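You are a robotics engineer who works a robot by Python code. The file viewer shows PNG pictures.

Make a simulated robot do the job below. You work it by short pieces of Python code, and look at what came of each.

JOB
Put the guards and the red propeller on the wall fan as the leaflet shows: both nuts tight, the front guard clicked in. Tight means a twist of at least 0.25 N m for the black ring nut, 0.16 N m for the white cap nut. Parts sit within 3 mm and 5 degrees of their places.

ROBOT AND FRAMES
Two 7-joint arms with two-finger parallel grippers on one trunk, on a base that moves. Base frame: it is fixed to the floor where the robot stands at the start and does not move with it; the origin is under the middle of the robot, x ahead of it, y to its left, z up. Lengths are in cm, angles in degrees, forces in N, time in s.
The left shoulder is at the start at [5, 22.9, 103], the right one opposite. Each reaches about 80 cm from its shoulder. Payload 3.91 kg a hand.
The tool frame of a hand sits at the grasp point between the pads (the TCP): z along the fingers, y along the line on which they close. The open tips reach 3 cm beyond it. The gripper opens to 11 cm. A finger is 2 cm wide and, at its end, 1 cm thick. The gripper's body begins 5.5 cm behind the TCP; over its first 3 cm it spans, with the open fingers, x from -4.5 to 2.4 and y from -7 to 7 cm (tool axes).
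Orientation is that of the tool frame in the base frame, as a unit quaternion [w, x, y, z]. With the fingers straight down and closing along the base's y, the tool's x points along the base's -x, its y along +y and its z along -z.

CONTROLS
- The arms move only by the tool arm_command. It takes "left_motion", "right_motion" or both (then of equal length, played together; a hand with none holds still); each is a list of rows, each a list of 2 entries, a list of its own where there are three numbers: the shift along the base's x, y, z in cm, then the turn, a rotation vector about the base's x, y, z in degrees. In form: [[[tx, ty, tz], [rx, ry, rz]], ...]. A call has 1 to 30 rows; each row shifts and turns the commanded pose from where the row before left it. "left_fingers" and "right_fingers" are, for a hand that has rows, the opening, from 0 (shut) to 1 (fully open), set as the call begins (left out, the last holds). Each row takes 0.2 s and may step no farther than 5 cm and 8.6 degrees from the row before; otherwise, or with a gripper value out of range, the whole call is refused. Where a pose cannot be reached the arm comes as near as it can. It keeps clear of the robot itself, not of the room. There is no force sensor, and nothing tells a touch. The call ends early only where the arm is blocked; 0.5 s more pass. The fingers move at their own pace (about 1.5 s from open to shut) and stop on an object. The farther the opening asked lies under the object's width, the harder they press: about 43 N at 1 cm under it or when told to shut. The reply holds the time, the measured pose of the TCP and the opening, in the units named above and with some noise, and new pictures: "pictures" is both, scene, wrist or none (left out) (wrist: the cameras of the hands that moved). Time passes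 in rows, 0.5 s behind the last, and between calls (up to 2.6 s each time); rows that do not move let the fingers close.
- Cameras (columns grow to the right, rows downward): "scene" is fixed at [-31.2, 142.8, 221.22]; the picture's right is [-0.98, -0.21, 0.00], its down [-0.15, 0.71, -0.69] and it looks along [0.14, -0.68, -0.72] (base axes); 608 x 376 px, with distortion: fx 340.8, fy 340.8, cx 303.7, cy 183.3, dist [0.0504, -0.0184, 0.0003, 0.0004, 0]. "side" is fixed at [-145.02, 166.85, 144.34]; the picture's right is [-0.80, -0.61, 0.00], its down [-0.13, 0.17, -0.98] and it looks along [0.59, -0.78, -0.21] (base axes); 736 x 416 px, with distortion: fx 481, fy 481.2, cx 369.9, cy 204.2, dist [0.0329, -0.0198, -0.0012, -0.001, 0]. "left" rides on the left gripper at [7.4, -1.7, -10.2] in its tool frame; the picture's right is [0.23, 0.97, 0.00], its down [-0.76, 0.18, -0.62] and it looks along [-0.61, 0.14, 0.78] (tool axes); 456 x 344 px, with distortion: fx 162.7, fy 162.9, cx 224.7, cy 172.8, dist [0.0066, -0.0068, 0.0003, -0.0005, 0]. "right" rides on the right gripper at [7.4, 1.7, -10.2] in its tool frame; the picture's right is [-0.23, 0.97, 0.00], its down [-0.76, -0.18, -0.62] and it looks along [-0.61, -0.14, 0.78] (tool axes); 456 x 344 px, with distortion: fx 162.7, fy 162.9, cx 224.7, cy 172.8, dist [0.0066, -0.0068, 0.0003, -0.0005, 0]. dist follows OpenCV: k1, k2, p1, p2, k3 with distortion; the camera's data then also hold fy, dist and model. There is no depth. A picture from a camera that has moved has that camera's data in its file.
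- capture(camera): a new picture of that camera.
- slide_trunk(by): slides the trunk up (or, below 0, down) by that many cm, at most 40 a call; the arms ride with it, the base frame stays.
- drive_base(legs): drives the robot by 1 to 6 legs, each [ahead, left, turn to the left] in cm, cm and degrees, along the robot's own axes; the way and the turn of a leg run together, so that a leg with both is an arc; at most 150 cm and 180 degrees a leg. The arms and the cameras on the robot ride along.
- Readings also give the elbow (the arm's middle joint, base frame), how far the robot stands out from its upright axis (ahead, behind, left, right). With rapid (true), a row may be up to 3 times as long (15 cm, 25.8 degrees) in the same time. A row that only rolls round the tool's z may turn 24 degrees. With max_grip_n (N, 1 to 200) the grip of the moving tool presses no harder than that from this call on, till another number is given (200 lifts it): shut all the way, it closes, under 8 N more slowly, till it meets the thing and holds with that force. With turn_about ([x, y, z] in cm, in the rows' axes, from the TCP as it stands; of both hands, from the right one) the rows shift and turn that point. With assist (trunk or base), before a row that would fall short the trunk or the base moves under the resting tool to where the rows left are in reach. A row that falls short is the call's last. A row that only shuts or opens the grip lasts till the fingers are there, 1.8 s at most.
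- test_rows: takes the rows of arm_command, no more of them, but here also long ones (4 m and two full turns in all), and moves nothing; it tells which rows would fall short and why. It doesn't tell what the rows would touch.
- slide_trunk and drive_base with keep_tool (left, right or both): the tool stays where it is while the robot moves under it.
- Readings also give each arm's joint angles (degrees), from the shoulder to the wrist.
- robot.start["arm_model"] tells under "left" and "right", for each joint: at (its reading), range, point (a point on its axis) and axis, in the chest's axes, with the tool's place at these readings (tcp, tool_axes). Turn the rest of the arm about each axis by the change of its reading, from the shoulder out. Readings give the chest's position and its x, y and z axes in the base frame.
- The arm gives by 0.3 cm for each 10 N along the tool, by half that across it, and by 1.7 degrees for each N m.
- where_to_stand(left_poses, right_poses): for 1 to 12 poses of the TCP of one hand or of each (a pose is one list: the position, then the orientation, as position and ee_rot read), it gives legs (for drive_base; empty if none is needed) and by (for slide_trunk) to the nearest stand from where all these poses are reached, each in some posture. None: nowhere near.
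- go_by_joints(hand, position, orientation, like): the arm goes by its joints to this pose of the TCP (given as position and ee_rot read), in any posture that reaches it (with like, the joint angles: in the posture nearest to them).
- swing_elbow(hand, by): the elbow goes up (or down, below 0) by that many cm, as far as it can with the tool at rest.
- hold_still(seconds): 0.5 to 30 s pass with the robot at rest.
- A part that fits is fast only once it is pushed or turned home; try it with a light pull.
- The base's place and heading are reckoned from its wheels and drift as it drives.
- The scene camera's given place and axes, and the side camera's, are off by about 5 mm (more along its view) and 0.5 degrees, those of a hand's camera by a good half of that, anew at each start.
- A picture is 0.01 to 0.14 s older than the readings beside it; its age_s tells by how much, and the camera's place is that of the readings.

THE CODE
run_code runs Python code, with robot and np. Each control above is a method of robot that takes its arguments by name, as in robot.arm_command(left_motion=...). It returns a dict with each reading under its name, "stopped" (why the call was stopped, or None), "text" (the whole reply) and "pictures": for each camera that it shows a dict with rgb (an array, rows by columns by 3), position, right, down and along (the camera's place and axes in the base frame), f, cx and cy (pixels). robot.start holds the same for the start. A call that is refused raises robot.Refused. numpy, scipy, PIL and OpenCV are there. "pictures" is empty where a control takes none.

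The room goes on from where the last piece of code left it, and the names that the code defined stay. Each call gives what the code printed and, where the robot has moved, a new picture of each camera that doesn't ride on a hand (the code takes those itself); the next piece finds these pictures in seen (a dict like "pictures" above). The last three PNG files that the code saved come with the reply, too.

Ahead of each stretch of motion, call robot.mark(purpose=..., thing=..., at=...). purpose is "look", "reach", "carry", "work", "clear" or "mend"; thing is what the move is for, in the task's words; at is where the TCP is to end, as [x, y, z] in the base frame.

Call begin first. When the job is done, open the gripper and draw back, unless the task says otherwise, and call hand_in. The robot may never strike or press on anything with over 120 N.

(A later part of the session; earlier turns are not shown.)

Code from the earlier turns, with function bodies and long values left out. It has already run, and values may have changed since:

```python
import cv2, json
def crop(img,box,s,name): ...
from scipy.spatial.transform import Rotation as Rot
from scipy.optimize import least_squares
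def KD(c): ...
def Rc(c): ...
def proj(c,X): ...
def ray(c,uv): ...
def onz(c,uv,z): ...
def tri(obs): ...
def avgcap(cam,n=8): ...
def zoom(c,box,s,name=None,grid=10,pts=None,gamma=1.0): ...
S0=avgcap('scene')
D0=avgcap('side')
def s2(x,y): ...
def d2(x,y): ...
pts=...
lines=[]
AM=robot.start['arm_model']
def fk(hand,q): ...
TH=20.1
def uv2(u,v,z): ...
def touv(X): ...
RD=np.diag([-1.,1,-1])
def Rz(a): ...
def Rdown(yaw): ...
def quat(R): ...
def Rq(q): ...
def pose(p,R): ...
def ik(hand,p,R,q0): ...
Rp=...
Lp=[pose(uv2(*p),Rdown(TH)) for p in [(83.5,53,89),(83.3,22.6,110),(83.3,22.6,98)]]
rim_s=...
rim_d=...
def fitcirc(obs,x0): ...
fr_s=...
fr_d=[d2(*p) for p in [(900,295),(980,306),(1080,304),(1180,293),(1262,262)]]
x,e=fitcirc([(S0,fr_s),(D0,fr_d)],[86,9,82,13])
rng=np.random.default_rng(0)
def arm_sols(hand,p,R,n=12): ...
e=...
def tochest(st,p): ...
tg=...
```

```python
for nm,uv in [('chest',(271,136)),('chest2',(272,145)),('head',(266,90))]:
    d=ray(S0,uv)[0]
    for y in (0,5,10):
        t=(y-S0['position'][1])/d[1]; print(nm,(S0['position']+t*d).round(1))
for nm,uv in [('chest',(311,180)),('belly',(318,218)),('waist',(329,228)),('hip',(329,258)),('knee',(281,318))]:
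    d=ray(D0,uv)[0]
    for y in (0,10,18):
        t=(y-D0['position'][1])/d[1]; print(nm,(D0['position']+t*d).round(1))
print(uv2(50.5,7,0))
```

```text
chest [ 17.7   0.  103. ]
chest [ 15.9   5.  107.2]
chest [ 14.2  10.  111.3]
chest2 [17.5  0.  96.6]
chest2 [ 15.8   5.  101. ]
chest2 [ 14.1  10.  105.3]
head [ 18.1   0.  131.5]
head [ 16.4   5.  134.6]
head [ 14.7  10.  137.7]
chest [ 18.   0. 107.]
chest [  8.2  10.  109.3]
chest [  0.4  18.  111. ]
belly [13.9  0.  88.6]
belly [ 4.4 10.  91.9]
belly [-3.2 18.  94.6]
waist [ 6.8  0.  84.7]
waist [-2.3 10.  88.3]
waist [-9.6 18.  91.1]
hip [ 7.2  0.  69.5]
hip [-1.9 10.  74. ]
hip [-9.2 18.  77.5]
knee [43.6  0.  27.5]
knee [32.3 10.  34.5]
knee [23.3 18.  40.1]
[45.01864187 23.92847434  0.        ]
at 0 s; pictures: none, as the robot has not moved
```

```python
LOG=[]
def st(r,show=True):
    global S
    S=r; LOG.append({k:v for k,v in r.items() if k not in('pictures',)})
    if show:
        print('t',r['time_s'],'stopped',r['stopped'],'base',r['robot x, y, heading'],'chest',r['chest position'])
        for h in('left','right'):
            R=Rq(r[h+'_ee_rot'])
            print(' ',h,np.round(r[h+'_position'],2),'uv',touv(r[h+'_position']).round(2),'ypr',Rot.from_matrix(R@RD.T).as_euler('zyx',degrees=True).round(1),'open',r[h+'_opening'],'q',np.round(r[h+'_joint angles']).astype(int))
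    return r
tgt=uv2(48.5,8,0); th=np.radians(30)
V=np.array([[np.sin(th),-(1-np.cos(th))],[1-np.cos(th),np.sin(th)]])/th
al=np.linalg.solve(V,tgt[:2]); print(tgt,al)
robot.mark(purpose='reach',thing='rear guard',at=[float(a) for a in uv2(81,53,89)])
st(robot.slide_trunk(by=7))
r=st(robot.drive_base(legs=[[float(al[0]),float(al[1]),30.0]])); print(r['text'])
L1=avgcap('left'); R1=avgcap('right')
zoom(L1,(0,0,456,240),3.5,'a.png',grid=20); zoom(R1,(0,0,456,240),3.5,'b.png',grid=20)
```

```text
[42.79679367 24.1802492   0.        ] [48.14492249 12.42110465]
t 1.4 stopped None base [0.07, 0.13, 0.1] chest [0.12, 0.06, 110.05]
  left [ 29.2   29.83 130.03] uv [ 37.67  17.98 130.03] ypr [ 0.   0.  -0.1] open 10.99 q [   3  141   36   89  -32  115 -151]
  right [ 28.89   2.18 127.23] uv [ 27.88  -7.88 127.23] ypr [-0.1 -0.1 -0. ] open 11.0 q [135   6 -73  78 -46 115 -92]
t 4.6 stopped None base [41.43, 24.75, 31.0] chest [41.48, 24.69, 110.0]
  left [ 51.12  65.43 129.97] uv [ 70.49  43.88 129.97] ypr [31.1 -0.1  0. ] open 10.99 q [   3  141   36   89  -32  115 -151]
  right [ 65.08  41.22 127.42] uv [ 75.28  16.34 127.42] ypr [31.   0.   0.1] open 11.0 q [135   6 -73  77 -46 115 -92]
time_s: 4.6
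left_position: [51.12, 65.43, 129.97]
left_ee_rot: [0.001, -0.268, 0.963, 0.0]
left_opening: 10.99
left_joint angles: [2.9, 140.7, 35.6, 88.7, -32.4, 115.2, -151.1]
left_elbow: [25.21, 62.89, 134.78]
right_position: [65.08, 41.22, 127.42]
right_ee_rot: [0.0, -0.267, 0.964, 0.001]
right_opening: 11.0
right_joint angles: [135.0, 6.2, -73.1, 77.2, -46.4, 115.3, -91.7]
right_elbow: [76.19, 17.66, 132.17]
trunk travel left (down, up): [-32.0, 18.3]
robot x, y, heading: [41.43, 24.75, 31.0]
stands out: [34.0, 29.5, 49.0, 30.9]
chest position: [41.48, 24.69, 110.0]
chest axes: [[0.8572, 0.515, -0.0003], [-0.515, 0.8572, -0.0001], [0.0002, 0.0002, 1.0]]
at 5 s; pictures: scene, side, a.png, b.png
```

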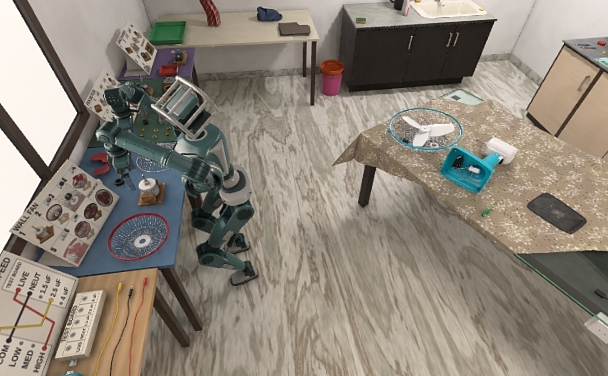

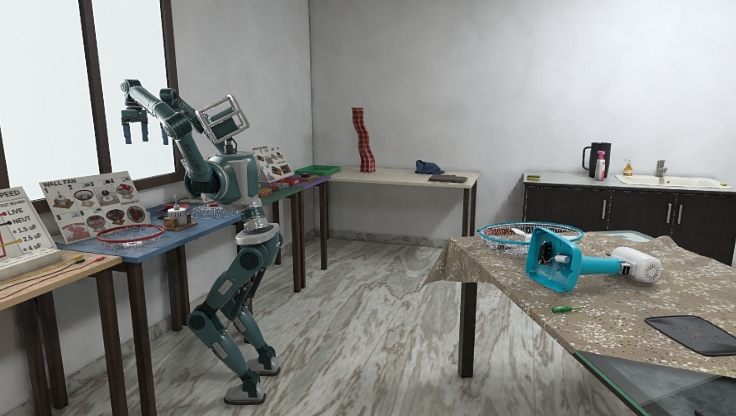

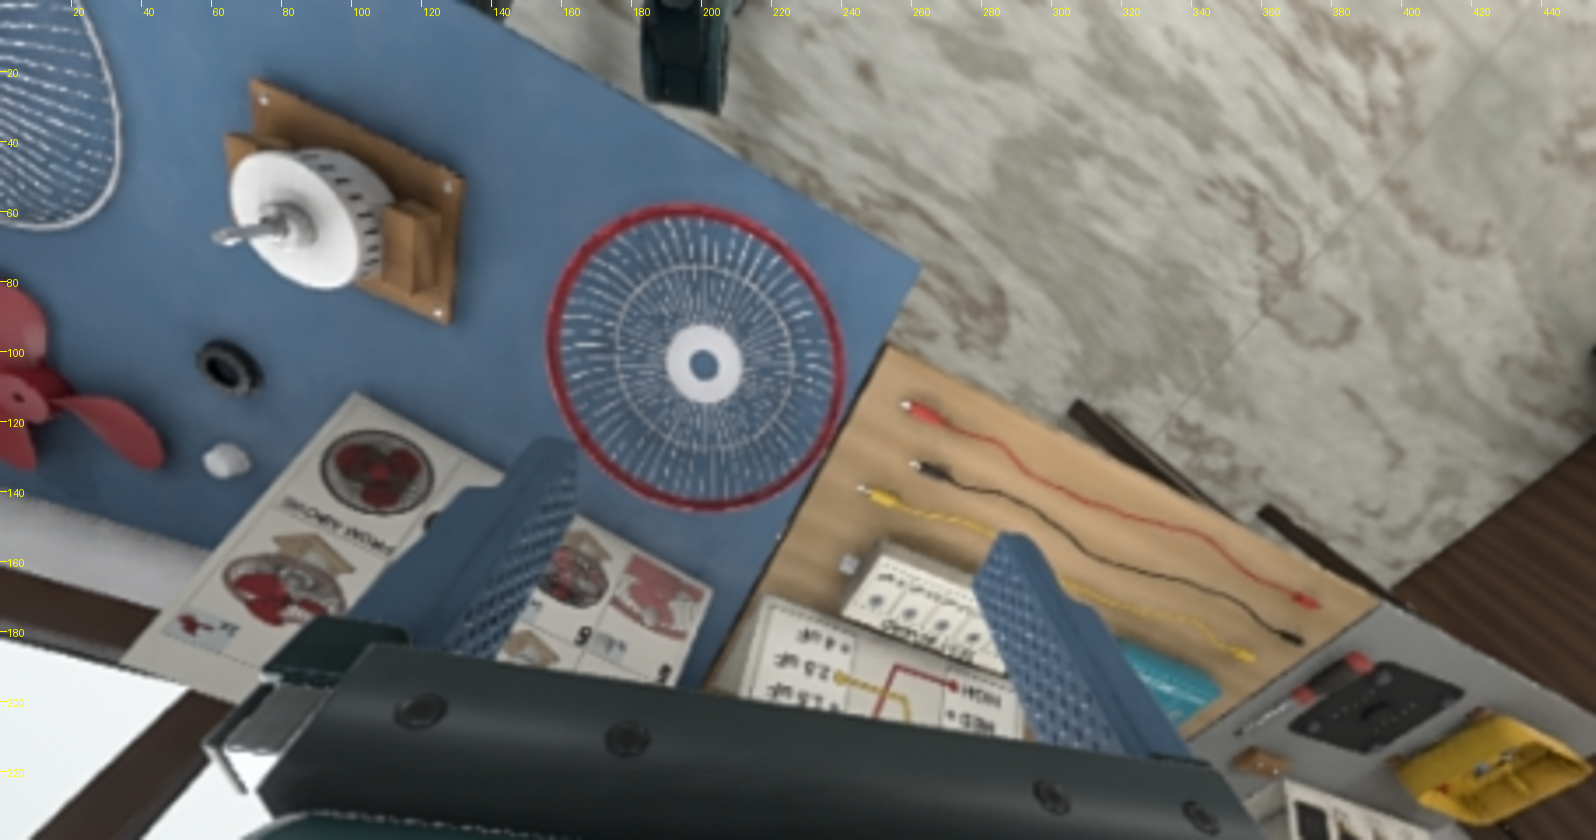

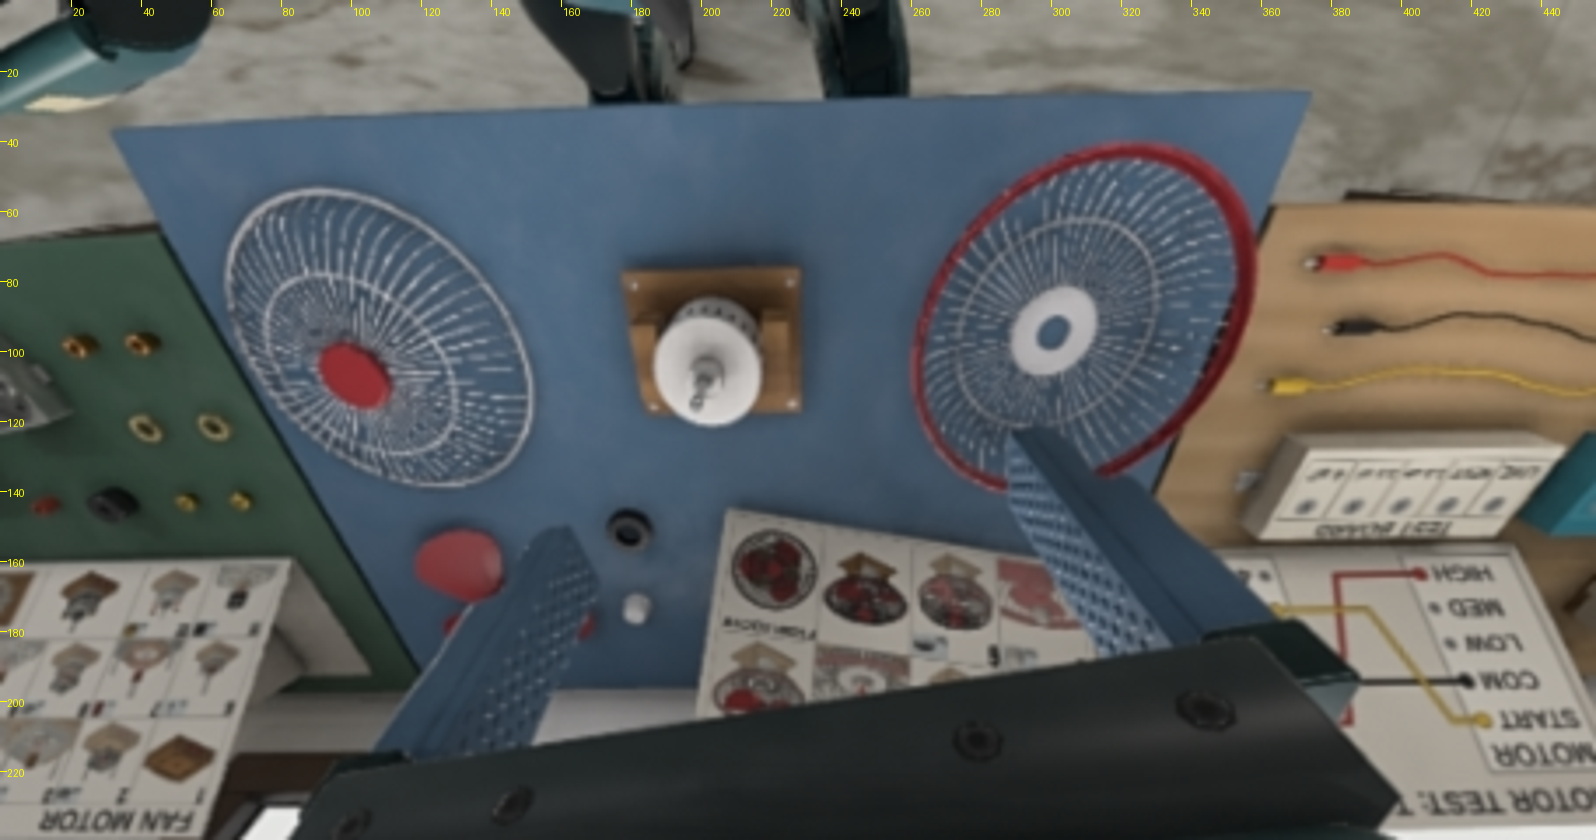

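```python
L1=avgcap('left',24); R1=avgcap('right',24)
zoom(L1,(0,15,140,145),9,'a.png'); zoom(R1,(160,65,240,190),9,'b.png'); zoom(R1,(250,35,370,150),9,'c.png')
```

```text
at 5 s; pictures: a.png, b.png, c.png
```

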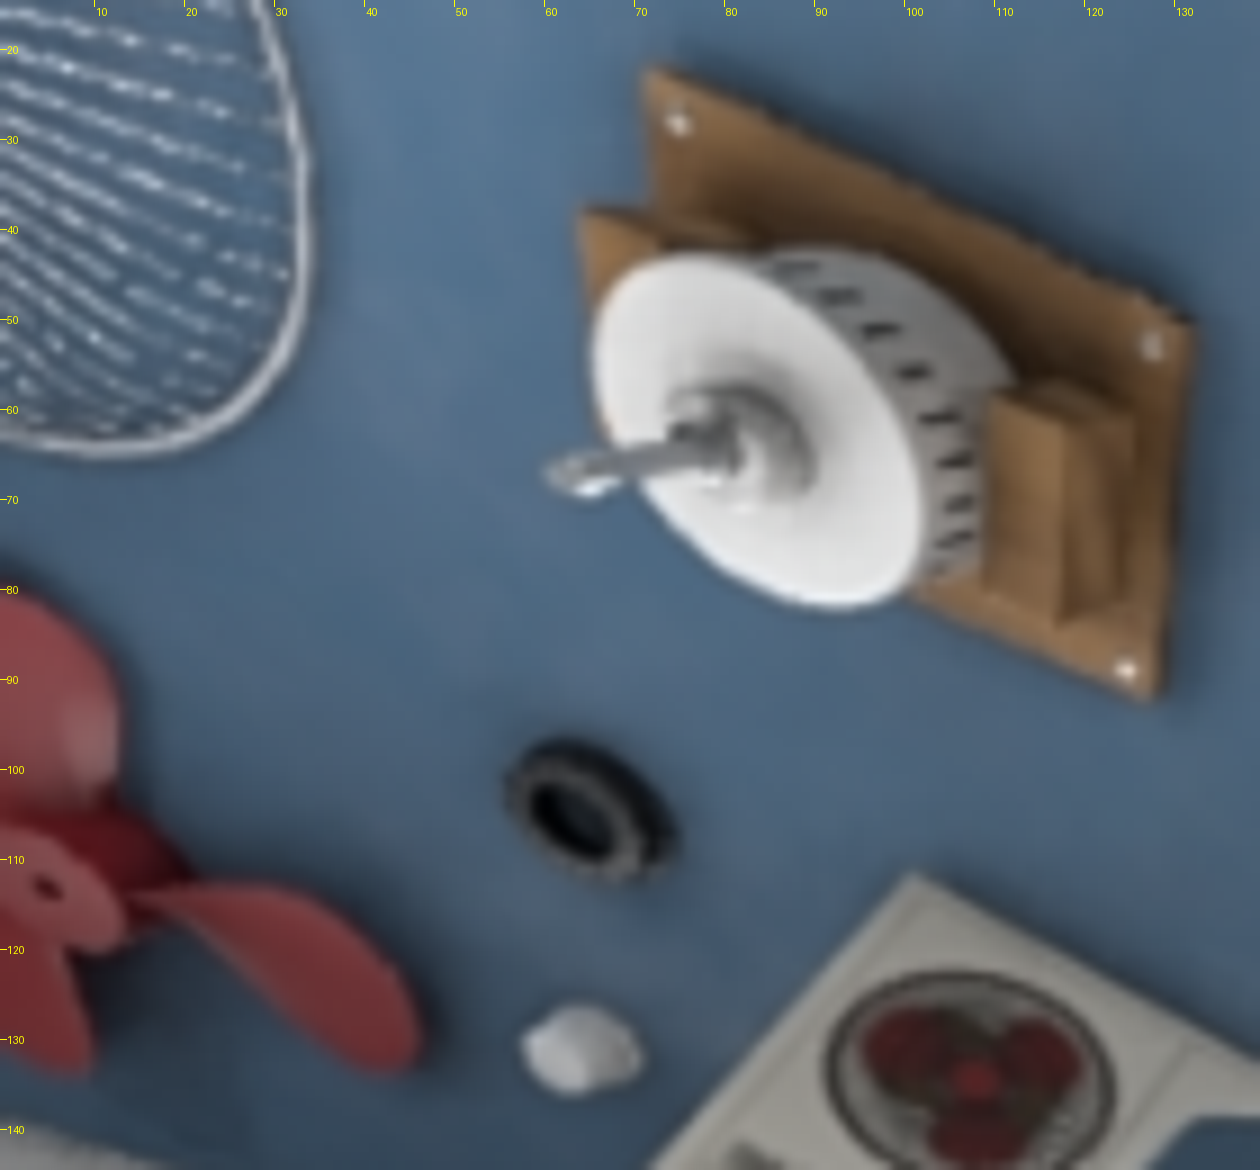

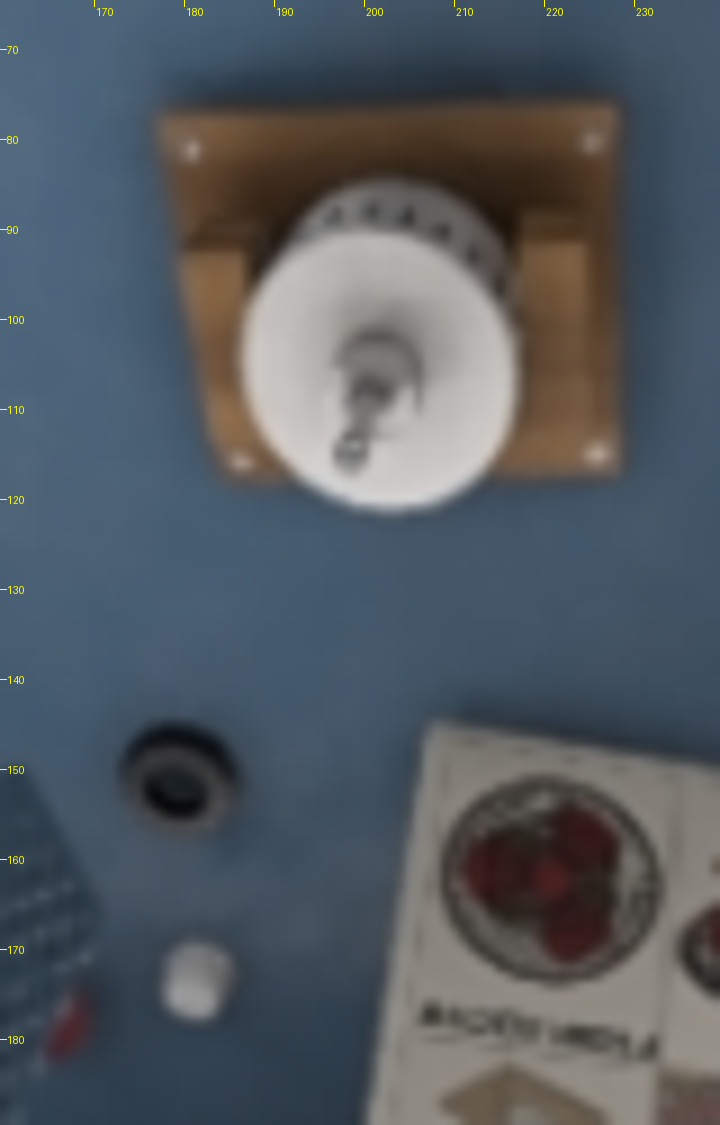

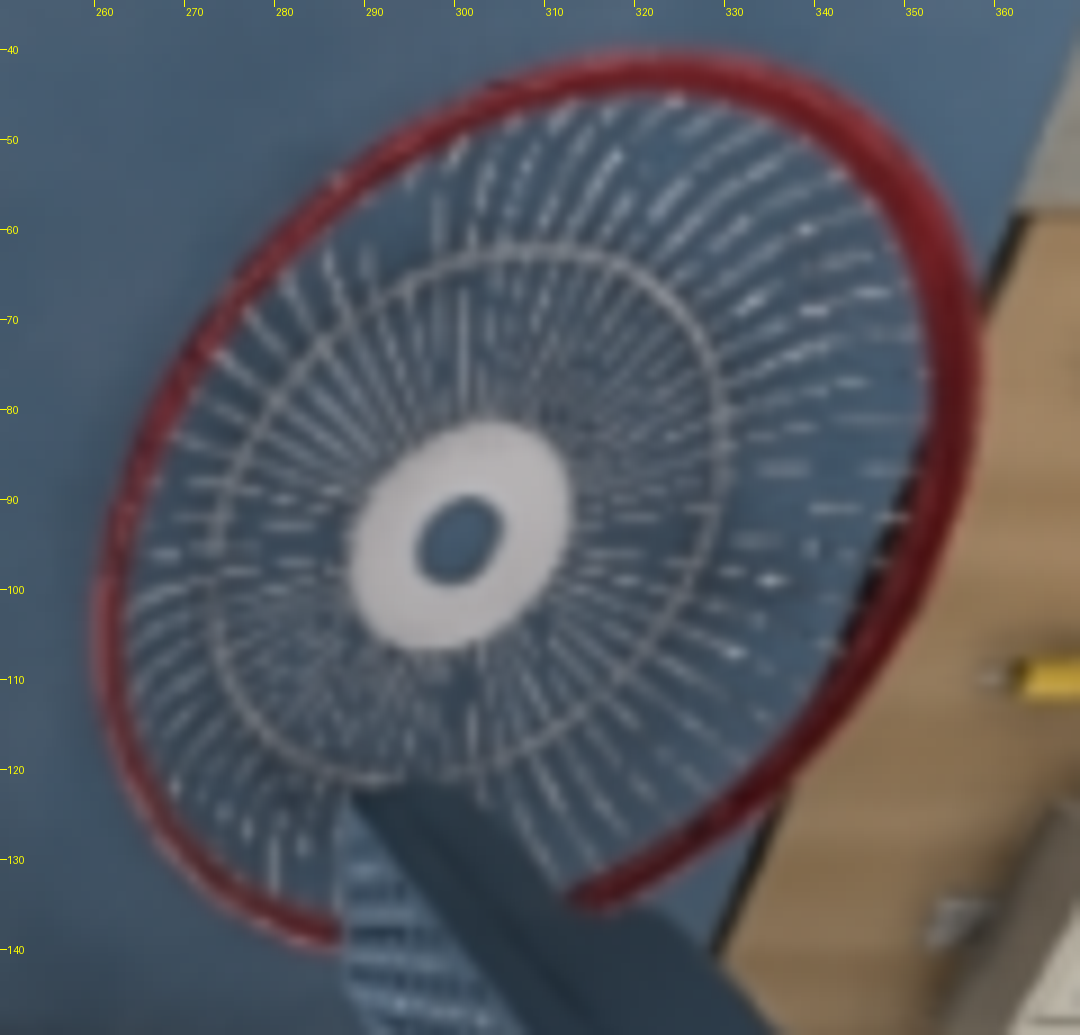

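```python
def zz(box,s): return lambda x,y:(box[0]+x/s-.5,box[1]+y/s-.5)
a=zz((0,15),9); b=zz((160,65),9); c_=zz((250,35),9); A=zz((0,0),3.5)
P1={'screwNR':(a(678,123),b(191,150)),'screwNL':(a(1153,345),b(592,141)),'screwFL':(a(1126,669),b(597,454)),
'shafttop':(a(570,472),b(351,452)),'ring':(a(572,822),b(178,790)),'cap':(a(565,1060),b(195,998)),'hole':(A(704,365),c_(459,540)),'leafBR':(a(913,872),b(430,722)),'tabFL':(A(922,265),A(1311,92))}
for k,(p,q) in P1.items():
    X,e=tri([(L1,p),(R1,q)]); print(k,X.round(2),touv(X).round(2),e)
mL=[a(*p) for p in [(595,350),(620,282),(695,255),(780,280),(860,360),(910,460),(920,540),(890,595),(835,606),(750,585),(680,530)]]
mR=[b(*p) for p in [(242,360),(280,268),(372,230),(470,270),(517,375),(480,475),(390,512),(285,465)]]
x,e=fitcirc([(L1,mL),(R1,mR)],[75,38,91,4.3]); print('motor top',x.round(2),touv(x[:3]).round(2),e)
# rim: red mask edges
def redness(img):
    f=img.astype(float); return (f[...,0]-0.5*(f[...,1]+f[...,2]))/(f.sum(-1)/3+20)
def rimprofile(c,cen,z,angs,rr=np.arange(11,15.5,0.02)):
    m=redness(c['rgb']).astype(np.float32); out=[]
    for an in angs:
        X=np.c_[cen[0]+rr*np.cos(np.radians(an)),cen[1]+rr*np.sin(np.radians(an)),np.full(len(rr),z)]
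        uv=proj(c,X).astype(np.float32); v=cv2.remap(m,uv[:,0][None],uv[:,1][None],cv2.INTER_LINEAR)[0]
        if v.max()<0.25: continue
        k=v.argmax(); lo=(v.max()+np.median(v))/2; i=k
        while i>0 and v[i]>lo:i-=1
        j=k
        while j<len(v)-1 and v[j]>lo:j+=1
        if i>0 and j<len(v)-1: out.append((an,uv[i],uv[j],uv[(i+j)//2],rr[j]-rr[i]))
    return out
X,_=tri([(L1,P1['hole'][0]),(R1,P1['hole'][1])])
oL=rimprofile(L1,X,X[2]+5,range(0,360,10)); oR=rimprofile(R1,X,X[2]+5,range(0,360,10))
x,e=fitcirc([(L1,[o[3] for o in oL]),(R1,[o[3] for o in oR])],[65,66,87,13]); print('rim',x.round(2),touv(x[:3]).round(2),e)
print([(o[0],round(o[4],2)) for o in oL]); print([(o[0],round(o[4],2)) for o in oR])
hR=[c_(*p) for p in [(416,550),(435,510),(470,495),(503,525),(485,568),(450,586)]]
print(np.linalg.norm(onz(R1,hR,X[2])-X,axis=1))
hR=[c_(*p) for p in [(349,565),(400,460),(490,420),(572,505),(530,600),(430,651)]]
print(np.linalg.norm(onz(R1,hR,X[2])-X,axis=1))
```

```text
screwNR [70.9  29.19 82.52] [76.61  3.04 82.52] [array([-0.2, -0.8]), array([0.2, 0.6])]
screwNL [66.49 41.75 82.28] [76.79 16.35 82.28] [array([-0. , -0.3]), array([0. , 0.3])]
screwFL [76.28 45.13 82.32] [87.14 16.16 82.32] [array([-0. , -0.3]), array([0. , 0.2])]
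shafttop [73.57 37.03 97.08] [81.82  9.49 97.08] [array([-0.1, -0.8]), array([0.1, 0.7])]
ring [95.88 32.24 82.53] [101.12  -2.67  82.53] [array([ 0. , -0.5]), array([0.1, 0.4])]
cap [107.01  34.67  82.84] [112.41  -4.22  82.84] [array([-0.,  0.]), array([-0., -0.])]
hole [62.95 65.6  81.98] [81.66 39.97 81.98] [array([-0. , -0.1]), array([-0. ,  0.1])]
leafBR [89.74 41.95 81.42] [98.69  8.55 81.42] [array([-0. , -0.2]), array([0. , 0.2])]
tabFL [42.93 74.07 82.04] [65.77 54.81 82.04] [array([ 0. , -0.1]), array([-0. ,  0.1])]
motor top [73.65 37.07 89.98  4.26] [81.9   9.51 89.98] 0.08204224993765179
rim [63.   65.69 86.69 12.91] [81.74 40.04 86.69] 0.09456264418208196
[(0, np.float64(1.18)), (10, np.float64(1.26)), (20, np.float64(1.16)), (30, np.float64(1.18)), (40, np.float64(1.18)), (50, np.float64(1.14)), (60, np.float64(1.06)), (70, np.float64(1.22)), (80, np.float64(1.16)), (90, np.float64(0.86)), (100, np.float64(0.64)), (110, np.float64(0.92)), (120, np.float64(0.66)), (130, np.float64(0.84)), (140, np.float64(1.02)), (150, np.float64(0.98)), (160, np.float64(0.9)), (170, np.float64(0.88)), (180, np.float64(0.92)), (190, np.float64(0.82)), (200, np.float64(0.9)), (210, np.float64(0.86)), (220, np.float64(0.86)), (230, np.float64(0.8)), (240, np.float64(0.86)), (250, np.float64(0.94)), (260, np.float64(0.92)), (270, np.float64(1.02)), (280, np.float64(1.0)), (290, np.float64(1.1)), (300, np.float64(1.04)), (310, np.float64(1.08)), (320, np.float64(1.08)), (330, np.float64(1.2)), (340, np.float64(1.22)), (350, np.float64(1.24))]
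[(0, np.float64(1.18)), (50, np.float64(1.3)), (60, np.float64(1.2)), (70, np.float64(1.08)), (80, np.float64(1.06)), (90, np.float64(1.12)), (100, np.float64(1.26)), (110, np.float64(1.2)), (120, np.float64(1.32)), (130, np.float64(1.08)), (140, np.float64(1.14)), (150, np.float64(1.16)), (160, np.float64(1.12)), (170, np.float64(1.08)), (180, np.float64(0.96)), (190, np.float64(0.9)), (200, np.float64(0.8)), (210, np.float64(0.86)), (220, np.float64(0.86)), (230, np.float64(0.98)), (240, np.float64(0.98)), (250, np.float64(1.02)), (260, np.float64(0.98)), (270, np.float64(1.06)), (280, np.float64(1.1)), (290, np.float64(1.02)), (300, np.float64(1.04)), (310, np.float64(1.02)), (320, np.float64(1.1)), (330, np.float64(1.1)), (340, np.float64(1.1)), (350, np.float64(1.06))]
[1.4615239  1.49457875 1.46337637 1.47996969 1.48074738 1.49832223]
[3.75828399 3.74449829 3.74963063 3.76506539 3.69251538 3.74116564]
at 5 s; pictures: none, as the robot has not moved
```

```python
from scipy.spatial.transform import Slerp
from scipy.interpolate import CubicSpline, PchipInterpolator
CMD={h:[np.array(S[h+'_position'],float),Rq(S[h+'_ee_rot'])] for h in('left','right')}
def sync(h): CMD[h]=[np.array(S[h+'_position'],float),Rq(S[h+'_ee_rot'])]
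def dense(p0,R0,wps,blend=3.0):
    # polyline through waypoints (pos,R), corners rounded
    P=[p0]+[np.array(w[0],float) for w in wps]; Rs=[R0]+[w[1] for w in wps]
    ps=[P[0]]; dr=[np.zeros(3)]
    for i in range(len(wps)):
        rv=Rot.from_matrix(Rs[i+1]@Rs[i].T).as_rotvec()
        n=max(2,int(max(np.linalg.norm(P[i+1]-P[i])/0.1,np.degrees(np.linalg.norm(rv))/0.2)))
        for k in range(1,n+1): ps.append(P[i]+(P[i+1]-P[i])*k/n); dr.append(rv/n)
    ps=np.array(ps); Rl=[Rot.from_matrix(R0)]
    for d in dr[1:]: Rl.append(Rot.from_rotvec(d)*Rl[-1])
    w=int(blend/0.1)
    if w>0 and len(wps)>1:
        q=ps.copy(); cs=np.vstack([np.zeros(3),np.cumsum(ps,0)])
        for i in range(len(ps)):
            k=min(w,i,len(ps)-1-i); q[i]=(cs[i+k+1]-cs[i-k])/(2*k+1)
        ps=q
    return ps,Rl,np.array(dr)
def mkrows(h,wps,n=None,v=4.2,w=7.5,blend=3.0,ease=True):
    p0,R0=CMD[h]; ps,Rl,dr=dense(p0,R0,wps,blend)
    cost=np.r_[0,np.cumsum(np.maximum(np.linalg.norm(np.diff(ps,axis=0),axis=1)/v,np.degrees(np.linalg.norm(dr[1:],axis=1))/w)+1e-9)]
    need=max(1,int(np.ceil(cost[-1]+(1.2 if ease and cost[-1]>0.5 else 0))))
    if n is None: return need
    wt=np.ones(n)
    if ease and n>=3: wt[0]=0.5; wt[-1]=0.35
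    s=np.r_[0,np.cumsum(wt)]/wt.sum()*cost[-1]
    idx=np.interp(s,cost,np.arange(len(ps))); rows=[]; pp=p0; Rp=Rot.from_matrix(R0)
    for x in idx[1:]:
        i=min(int(x),len(ps)-2); f=x-i; p=ps[i]*(1-f)+ps[i+1]*f; Rr=Rot.from_rotvec(dr[i+1]*f)*Rl[i]
        rows.append([[float(a) for a in p-pp],[float(a) for a in (Rr*Rp.inv()).as_rotvec(degrees=True)]]); pp=p; Rp=Rr
    return rows
def plan(left=None,right=None,n=None,**kw):
    W={h:w for h,w in(('left',left),('right',right)) if w is not None}
    N=max([mkrows(h,w,None,**kw) for h,w in W.items()]+[n or 1])
    return W,{h+'_motion':mkrows(h,w,N,**kw) for h,w in W.items()}
def test(left=None,right=None,n=None,**kw):
    W,a=plan(left,right,n,**kw); print(len(list(a.values())[0]),'rows:',robot.test_rows(**a)['text'])
def go(left=None,right=None,n=None,lf=None,rf=None,grip=None,show=True,hold=0,**kw):
    W,a=plan(left,right,n,**kw)
    for k in a: a[k]=a[k]+[[[0,0,0],[0,0,0]]]*hold
    if lf is not None:a['left_fingers']=lf
    if rf is not None:a['right_fingers']=rf
    if grip is not None:a['max_grip_n']=grip
    r=robot.arm_command(**a); st(r,show)
    for h,w in W.items():
        CMD[h]=[np.array(w[-1][0],float),w[-1][1]]
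        e=np.array(r[h+'_position'])-CMD[h][0]; er=Rot.from_matrix(Rq(r[h+'_ee_rot'])@CMD[h][1].T).as_rotvec(degrees=True)
        if show: print('  err',h,e.round(2),er.round(1))
    if r['stopped']: print('STOPPED',r['text'])
    return r
def Rtilt(yaw,tilt): return Rz(yaw)@Rot.from_euler('y',-tilt,degrees=True).as_matrix()@RD
CAMT={}
for h,c in(('left',L1),('right',R1)):
    p,R=CMD[h]; CAMT[h]=(R.T@(c['position']-p),Rc(c)@R); print(h,CAMT[h][0].round(2),CAMT[h][1].round(4))
def vcam(h,p,R):
    c=dict(L1 if h=='left' else R1); c['position']=p+R@CAMT[h][0]; M=CAMT[h][1]@R.T; c['right'],c['down'],c['along']=M; return c
BR,BL,TR,TL=[uv2(*p) for p in[(98.7,8.5,81.5),(106.8,50.5,81.5),(112.6,6.4,108.5),(121,47.5,108.5)]]
def leaf(s,t): return (BL*(1-s)+BR*s)*(1-t)+(TL*(1-s)+TR*s)*t
pR=uv2(95,27,107); RR=Rtilt(20,38)
c=vcam('right',pR,RR); print(touv(c['position']))
for t in(0.68,0.23): print(proj(c,[leaf(s,t) for s in(.125,.375,.625,.875)]).round(0).tolist())
GC=np.array([63.0,65.65,86.7]); YAW=31.; ey=Rz(YAW)@np.array([0,1.,0])
pL=GC+ey*12.95+[0,0,16]
test(left=[(pL,Rdown(YAW))],right=[(pR,RR)])
```

```text
left [  7.47  -1.6  -10.19] [[ 2.265e-01  9.740e-01 -1.000e-04]
 [-7.624e-01  1.773e-01 -6.223e-01]
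 [-6.061e-01  1.409e-01  7.827e-01]]
right [  7.19   1.61 -10.24] [[-0.2256  0.9743  0.0029]
 [-0.7615 -0.1744 -0.6242]
 [-0.6077 -0.1431  0.7813]]
[ 83.03032292  28.63024334 110.64176295]
[[321.0, 142.0], [268.0, 149.0], [213.0, 156.0], [156.0, 163.0]]
[[323.0, 62.0], [263.0, 68.0], [201.0, 75.0], [137.0, 81.0]]
9 rows: every row is in reach
at 5 s; pictures: scene, side
```

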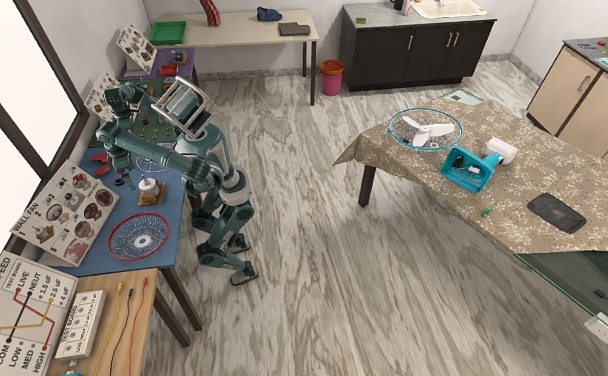

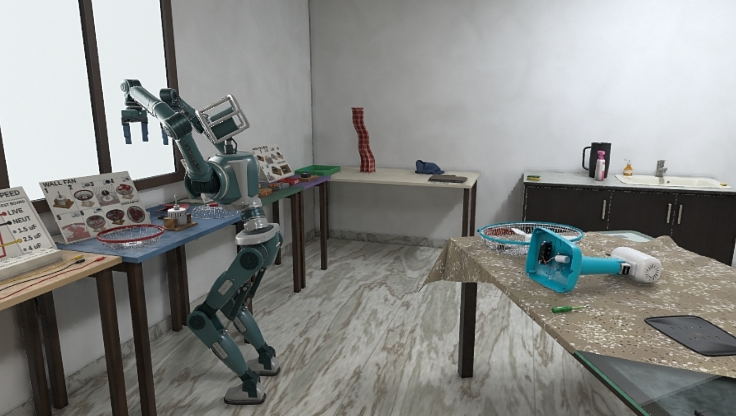

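```python
def avgcap(cam,n=16):
    cs=[robot.capture(camera=cam)['pictures'][cam] for i in range(n)]
    c=dict(cs[-1]); c['rgb']=np.clip(np.mean([x['rgb'].astype(float) for x in cs],0)+.5,0,255).astype(np.uint8)
    c['position']=np.mean([x['position'] for x in cs],0); c['psd']=np.std([x['position'] for x in cs],0)
    M=np.mean([Rc(x) for x in cs],0); U,_,Vt=np.linalg.svd(M); M=U@Vt; c['right'],c['down'],c['along']=M; c['cam']=cam
    if cam in('left','right'): c['tcp']=np.array(S[cam+'_position']); c['Rt']=Rq(S[cam+'_ee_rot']); c['cmd']=[CMD[cam][0].copy(),CMD[cam][1].copy()]
    return c
L1=avgcap('left',24); R1=avgcap('right',24); print(L1['psd'],R1['psd'],L1['position'],R1['position'])
robot.mark(purpose='look',thing='leaflet',at=[float(a) for a in pR])
go(left=[(pL,Rdown(YAW))],right=[(pR,RR)],lf=0.3)
L2=avgcap('left',24); R2=avgcap('right',24)
im=zoom(R2,(90,10,370,200),6,grid=0); im.rotate(180).save('a.png'); zoom(L2,(0,0,456,240),3.5,'b.png',grid=20)
```

```text
[2.13162821e-14 3.55271368e-14 5.68434189e-14] [7.10542736e-15 0.00000000e+00 2.84217094e-14] [ 45.53  60.19 140.15] [ 58.09  38.88 137.66]
t 7.0 stopped None base [41.46, 24.77, 31.0] chest [41.49, 24.69, 109.98]
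  left [ 56.47  76.48 102.83] uv [ 79.31  52.42 102.83] ypr [31.1  0.   0.1] open 3.26 q [ -18  122   21  108  -61   81 -153]
  right [ 79.89  58.36 107.21] uv [ 95.08  27.35 107.21] ypr [ 24.5 -35.5  14.5] open 11.0 q [ 128   -8 -111   79  -86   77  -85]
  err left [ 0.14 -0.27  0.13] [0.1 0.  0.1]
  err right [-0.05  0.36  0.21] [-0.3 -0.1 -0.3]
at 7 s; pictures: scene, side, a.png, b.png
```

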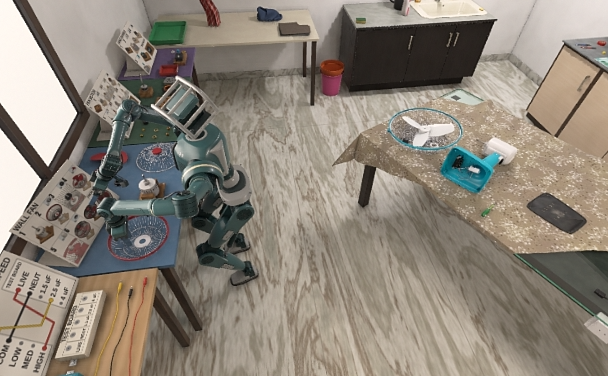

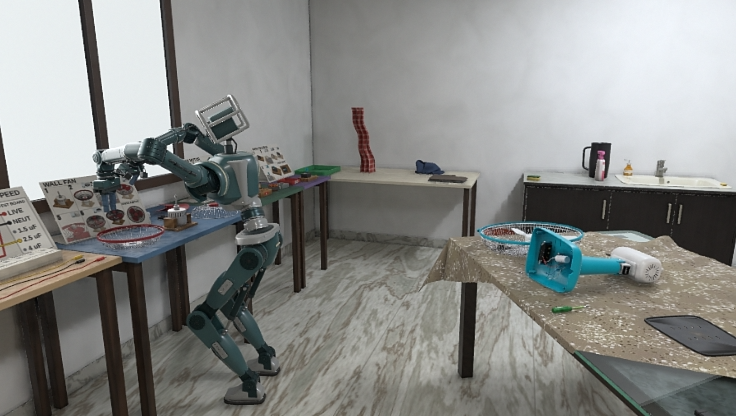

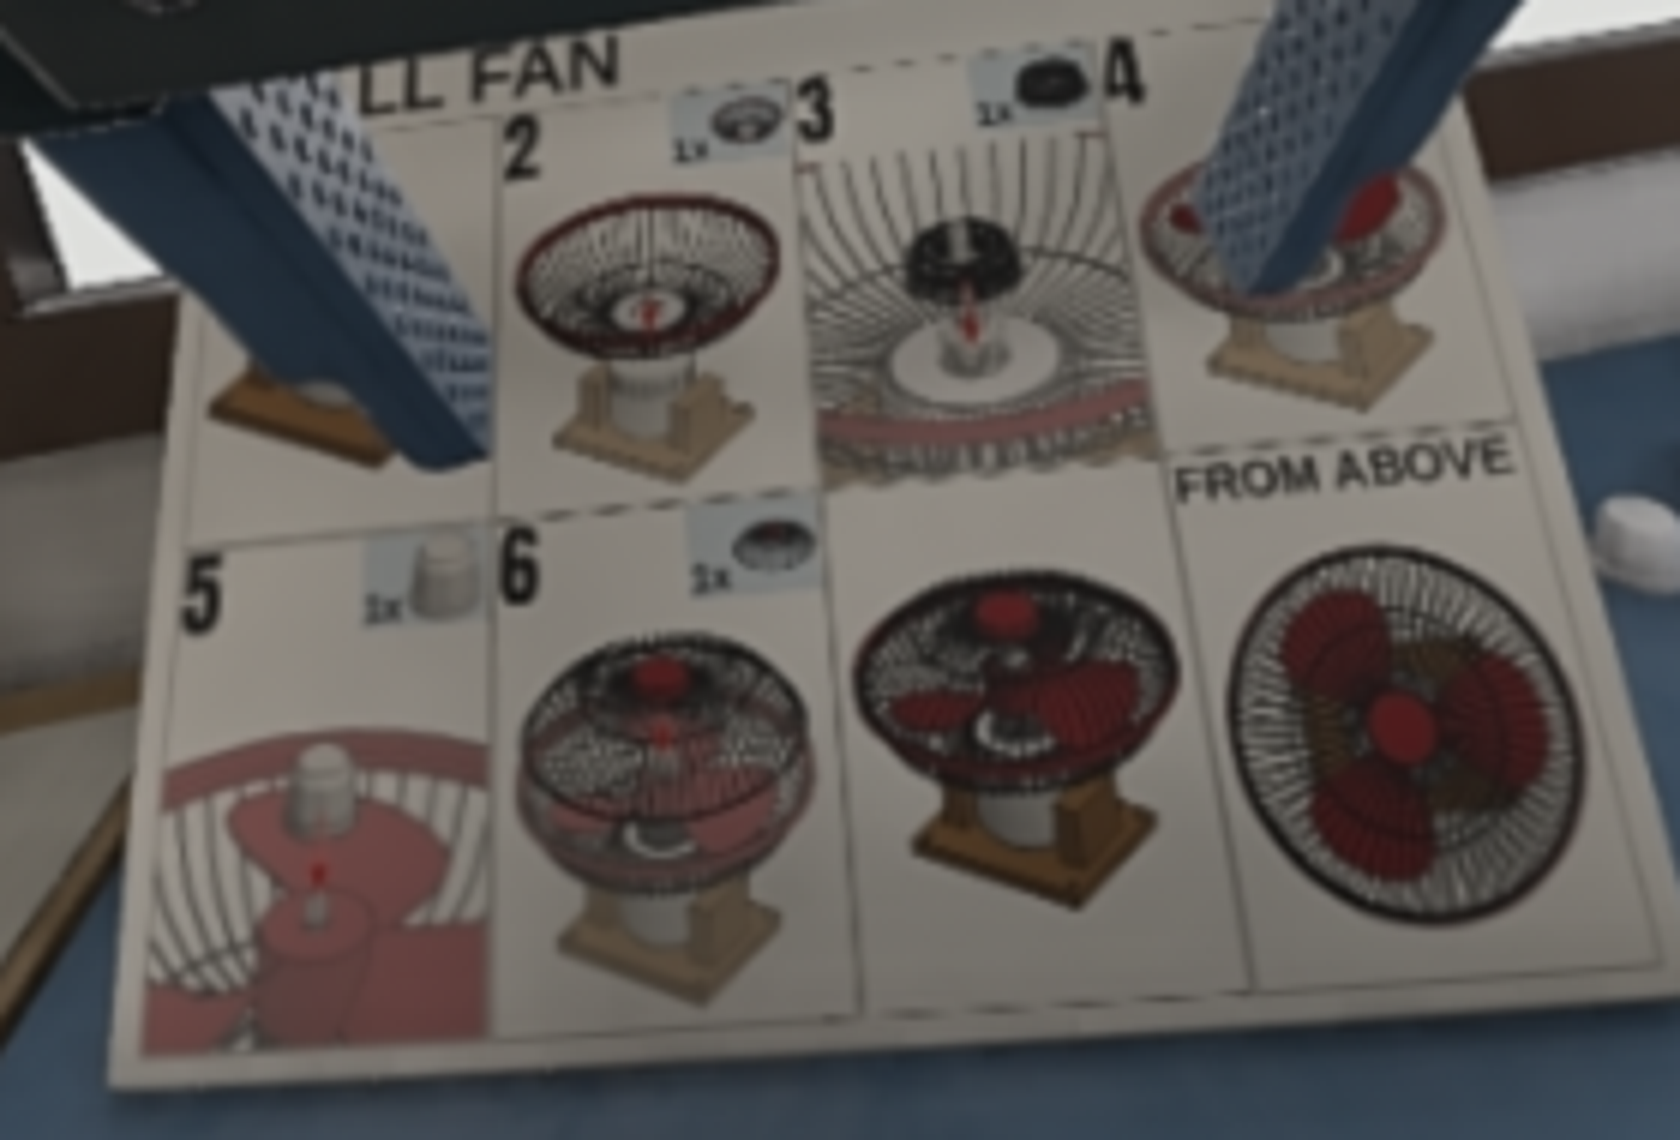

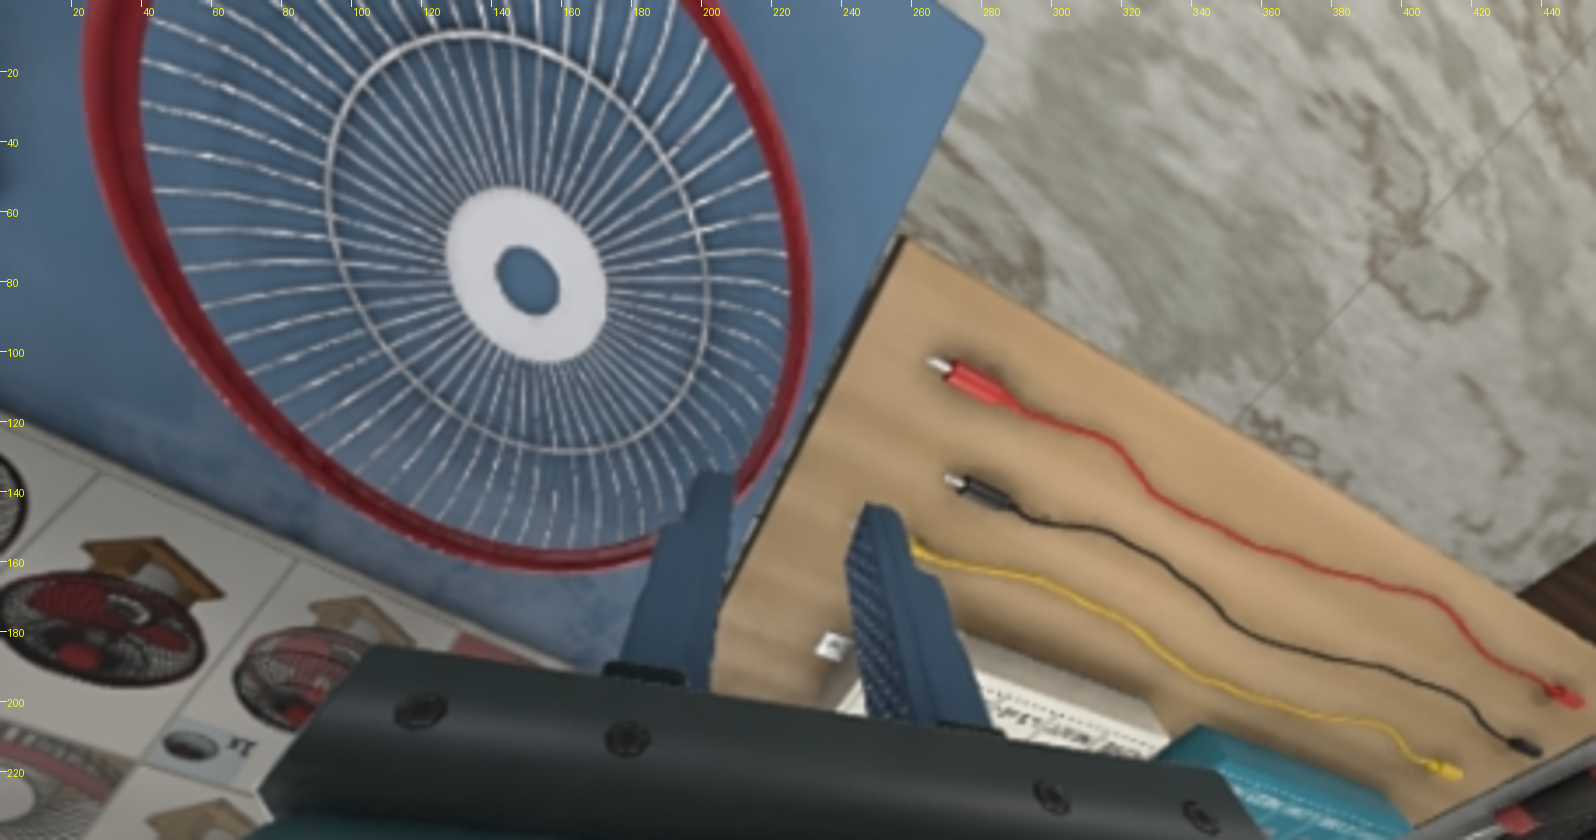

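```python
def tcp_of(c):
    h=c['cam']; t=np.array([7.4,-1.7 if h=='left' else 1.7,-10.2]); R=Rc(c).T@CAMT[h][1]; return c['position']-R@t,R
for c in(L1,R1,L2,R2): print(tcp_of(c)[0].round(2),c['tcp'],c['cmd'][0].round(2))
pL=GC+ey*12.95+[0,0,8.5]; pR=GC-ey*12.95+[0,0,8.5]
test(left=[(pL,Rdown(YAW))],right=[(pR,Rdown(YAW))])
robot.mark(purpose='reach',thing='rear guard',at=[float(a) for a in pR-[0,0,6]])
go(left=[(pL,Rdown(YAW))],right=[(pR,Rdown(YAW))],rf=0.3)
L3=avgcap('left',24); R3=avgcap('right',24)
for c in(L3,R3): print(tcp_of(c)[0].round(2),c['tcp'],c['cmd'][0].round(2))
zoom(L3,(0,0,456,240),3.5,'a.png',grid=20); zoom(R3,(0,0,456,240),3.5,'b.png',grid=20)
```

```text
[ 51.01  65.47 129.96] [ 51.12  65.43 129.97] [ 51.12  65.43 129.97]
[ 65.31  41.25 127.46] [ 65.08  41.22 127.42] [ 65.08  41.22 127.42]
[ 56.44  76.66 102.66] [ 56.47  76.48 102.83] [ 56.33  76.75 102.7 ]
[ 80.02  58.25 107.23] [ 79.89  58.36 107.21] [ 79.94  58.   107.  ]
7 rows: every row is in reach
t 8.8 stopped None base [41.46, 24.77, 31.0] chest [41.49, 24.69, 109.98]
  left [56.42 76.44 95.43] uv [79.25 52.4  95.43] ypr [31.1  0.   0.1] open 3.26 q [ -26  120   18  112  -68   70 -150]
  right [69.72 54.61 95.13] uv [84.24 27.32 95.13] ypr [31.1 -0.1 -0.1] open 3.33 q [ 109   -6 -104   82  -68   78  -97]
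  err left [ 0.09 -0.31  0.23] [0.1 0.  0.1]
  err right [ 0.05  0.06 -0.07] [-0.1 -0.1  0.1]
[56.24 76.57 95.35] [56.42 76.44 95.43] [56.33 76.75 95.2 ]
[69.83 54.6  95.09] [69.72 54.61 95.13] [69.67 54.55 95.2 ]
at 9 s; pictures: scene, side, a.png, b.png
```

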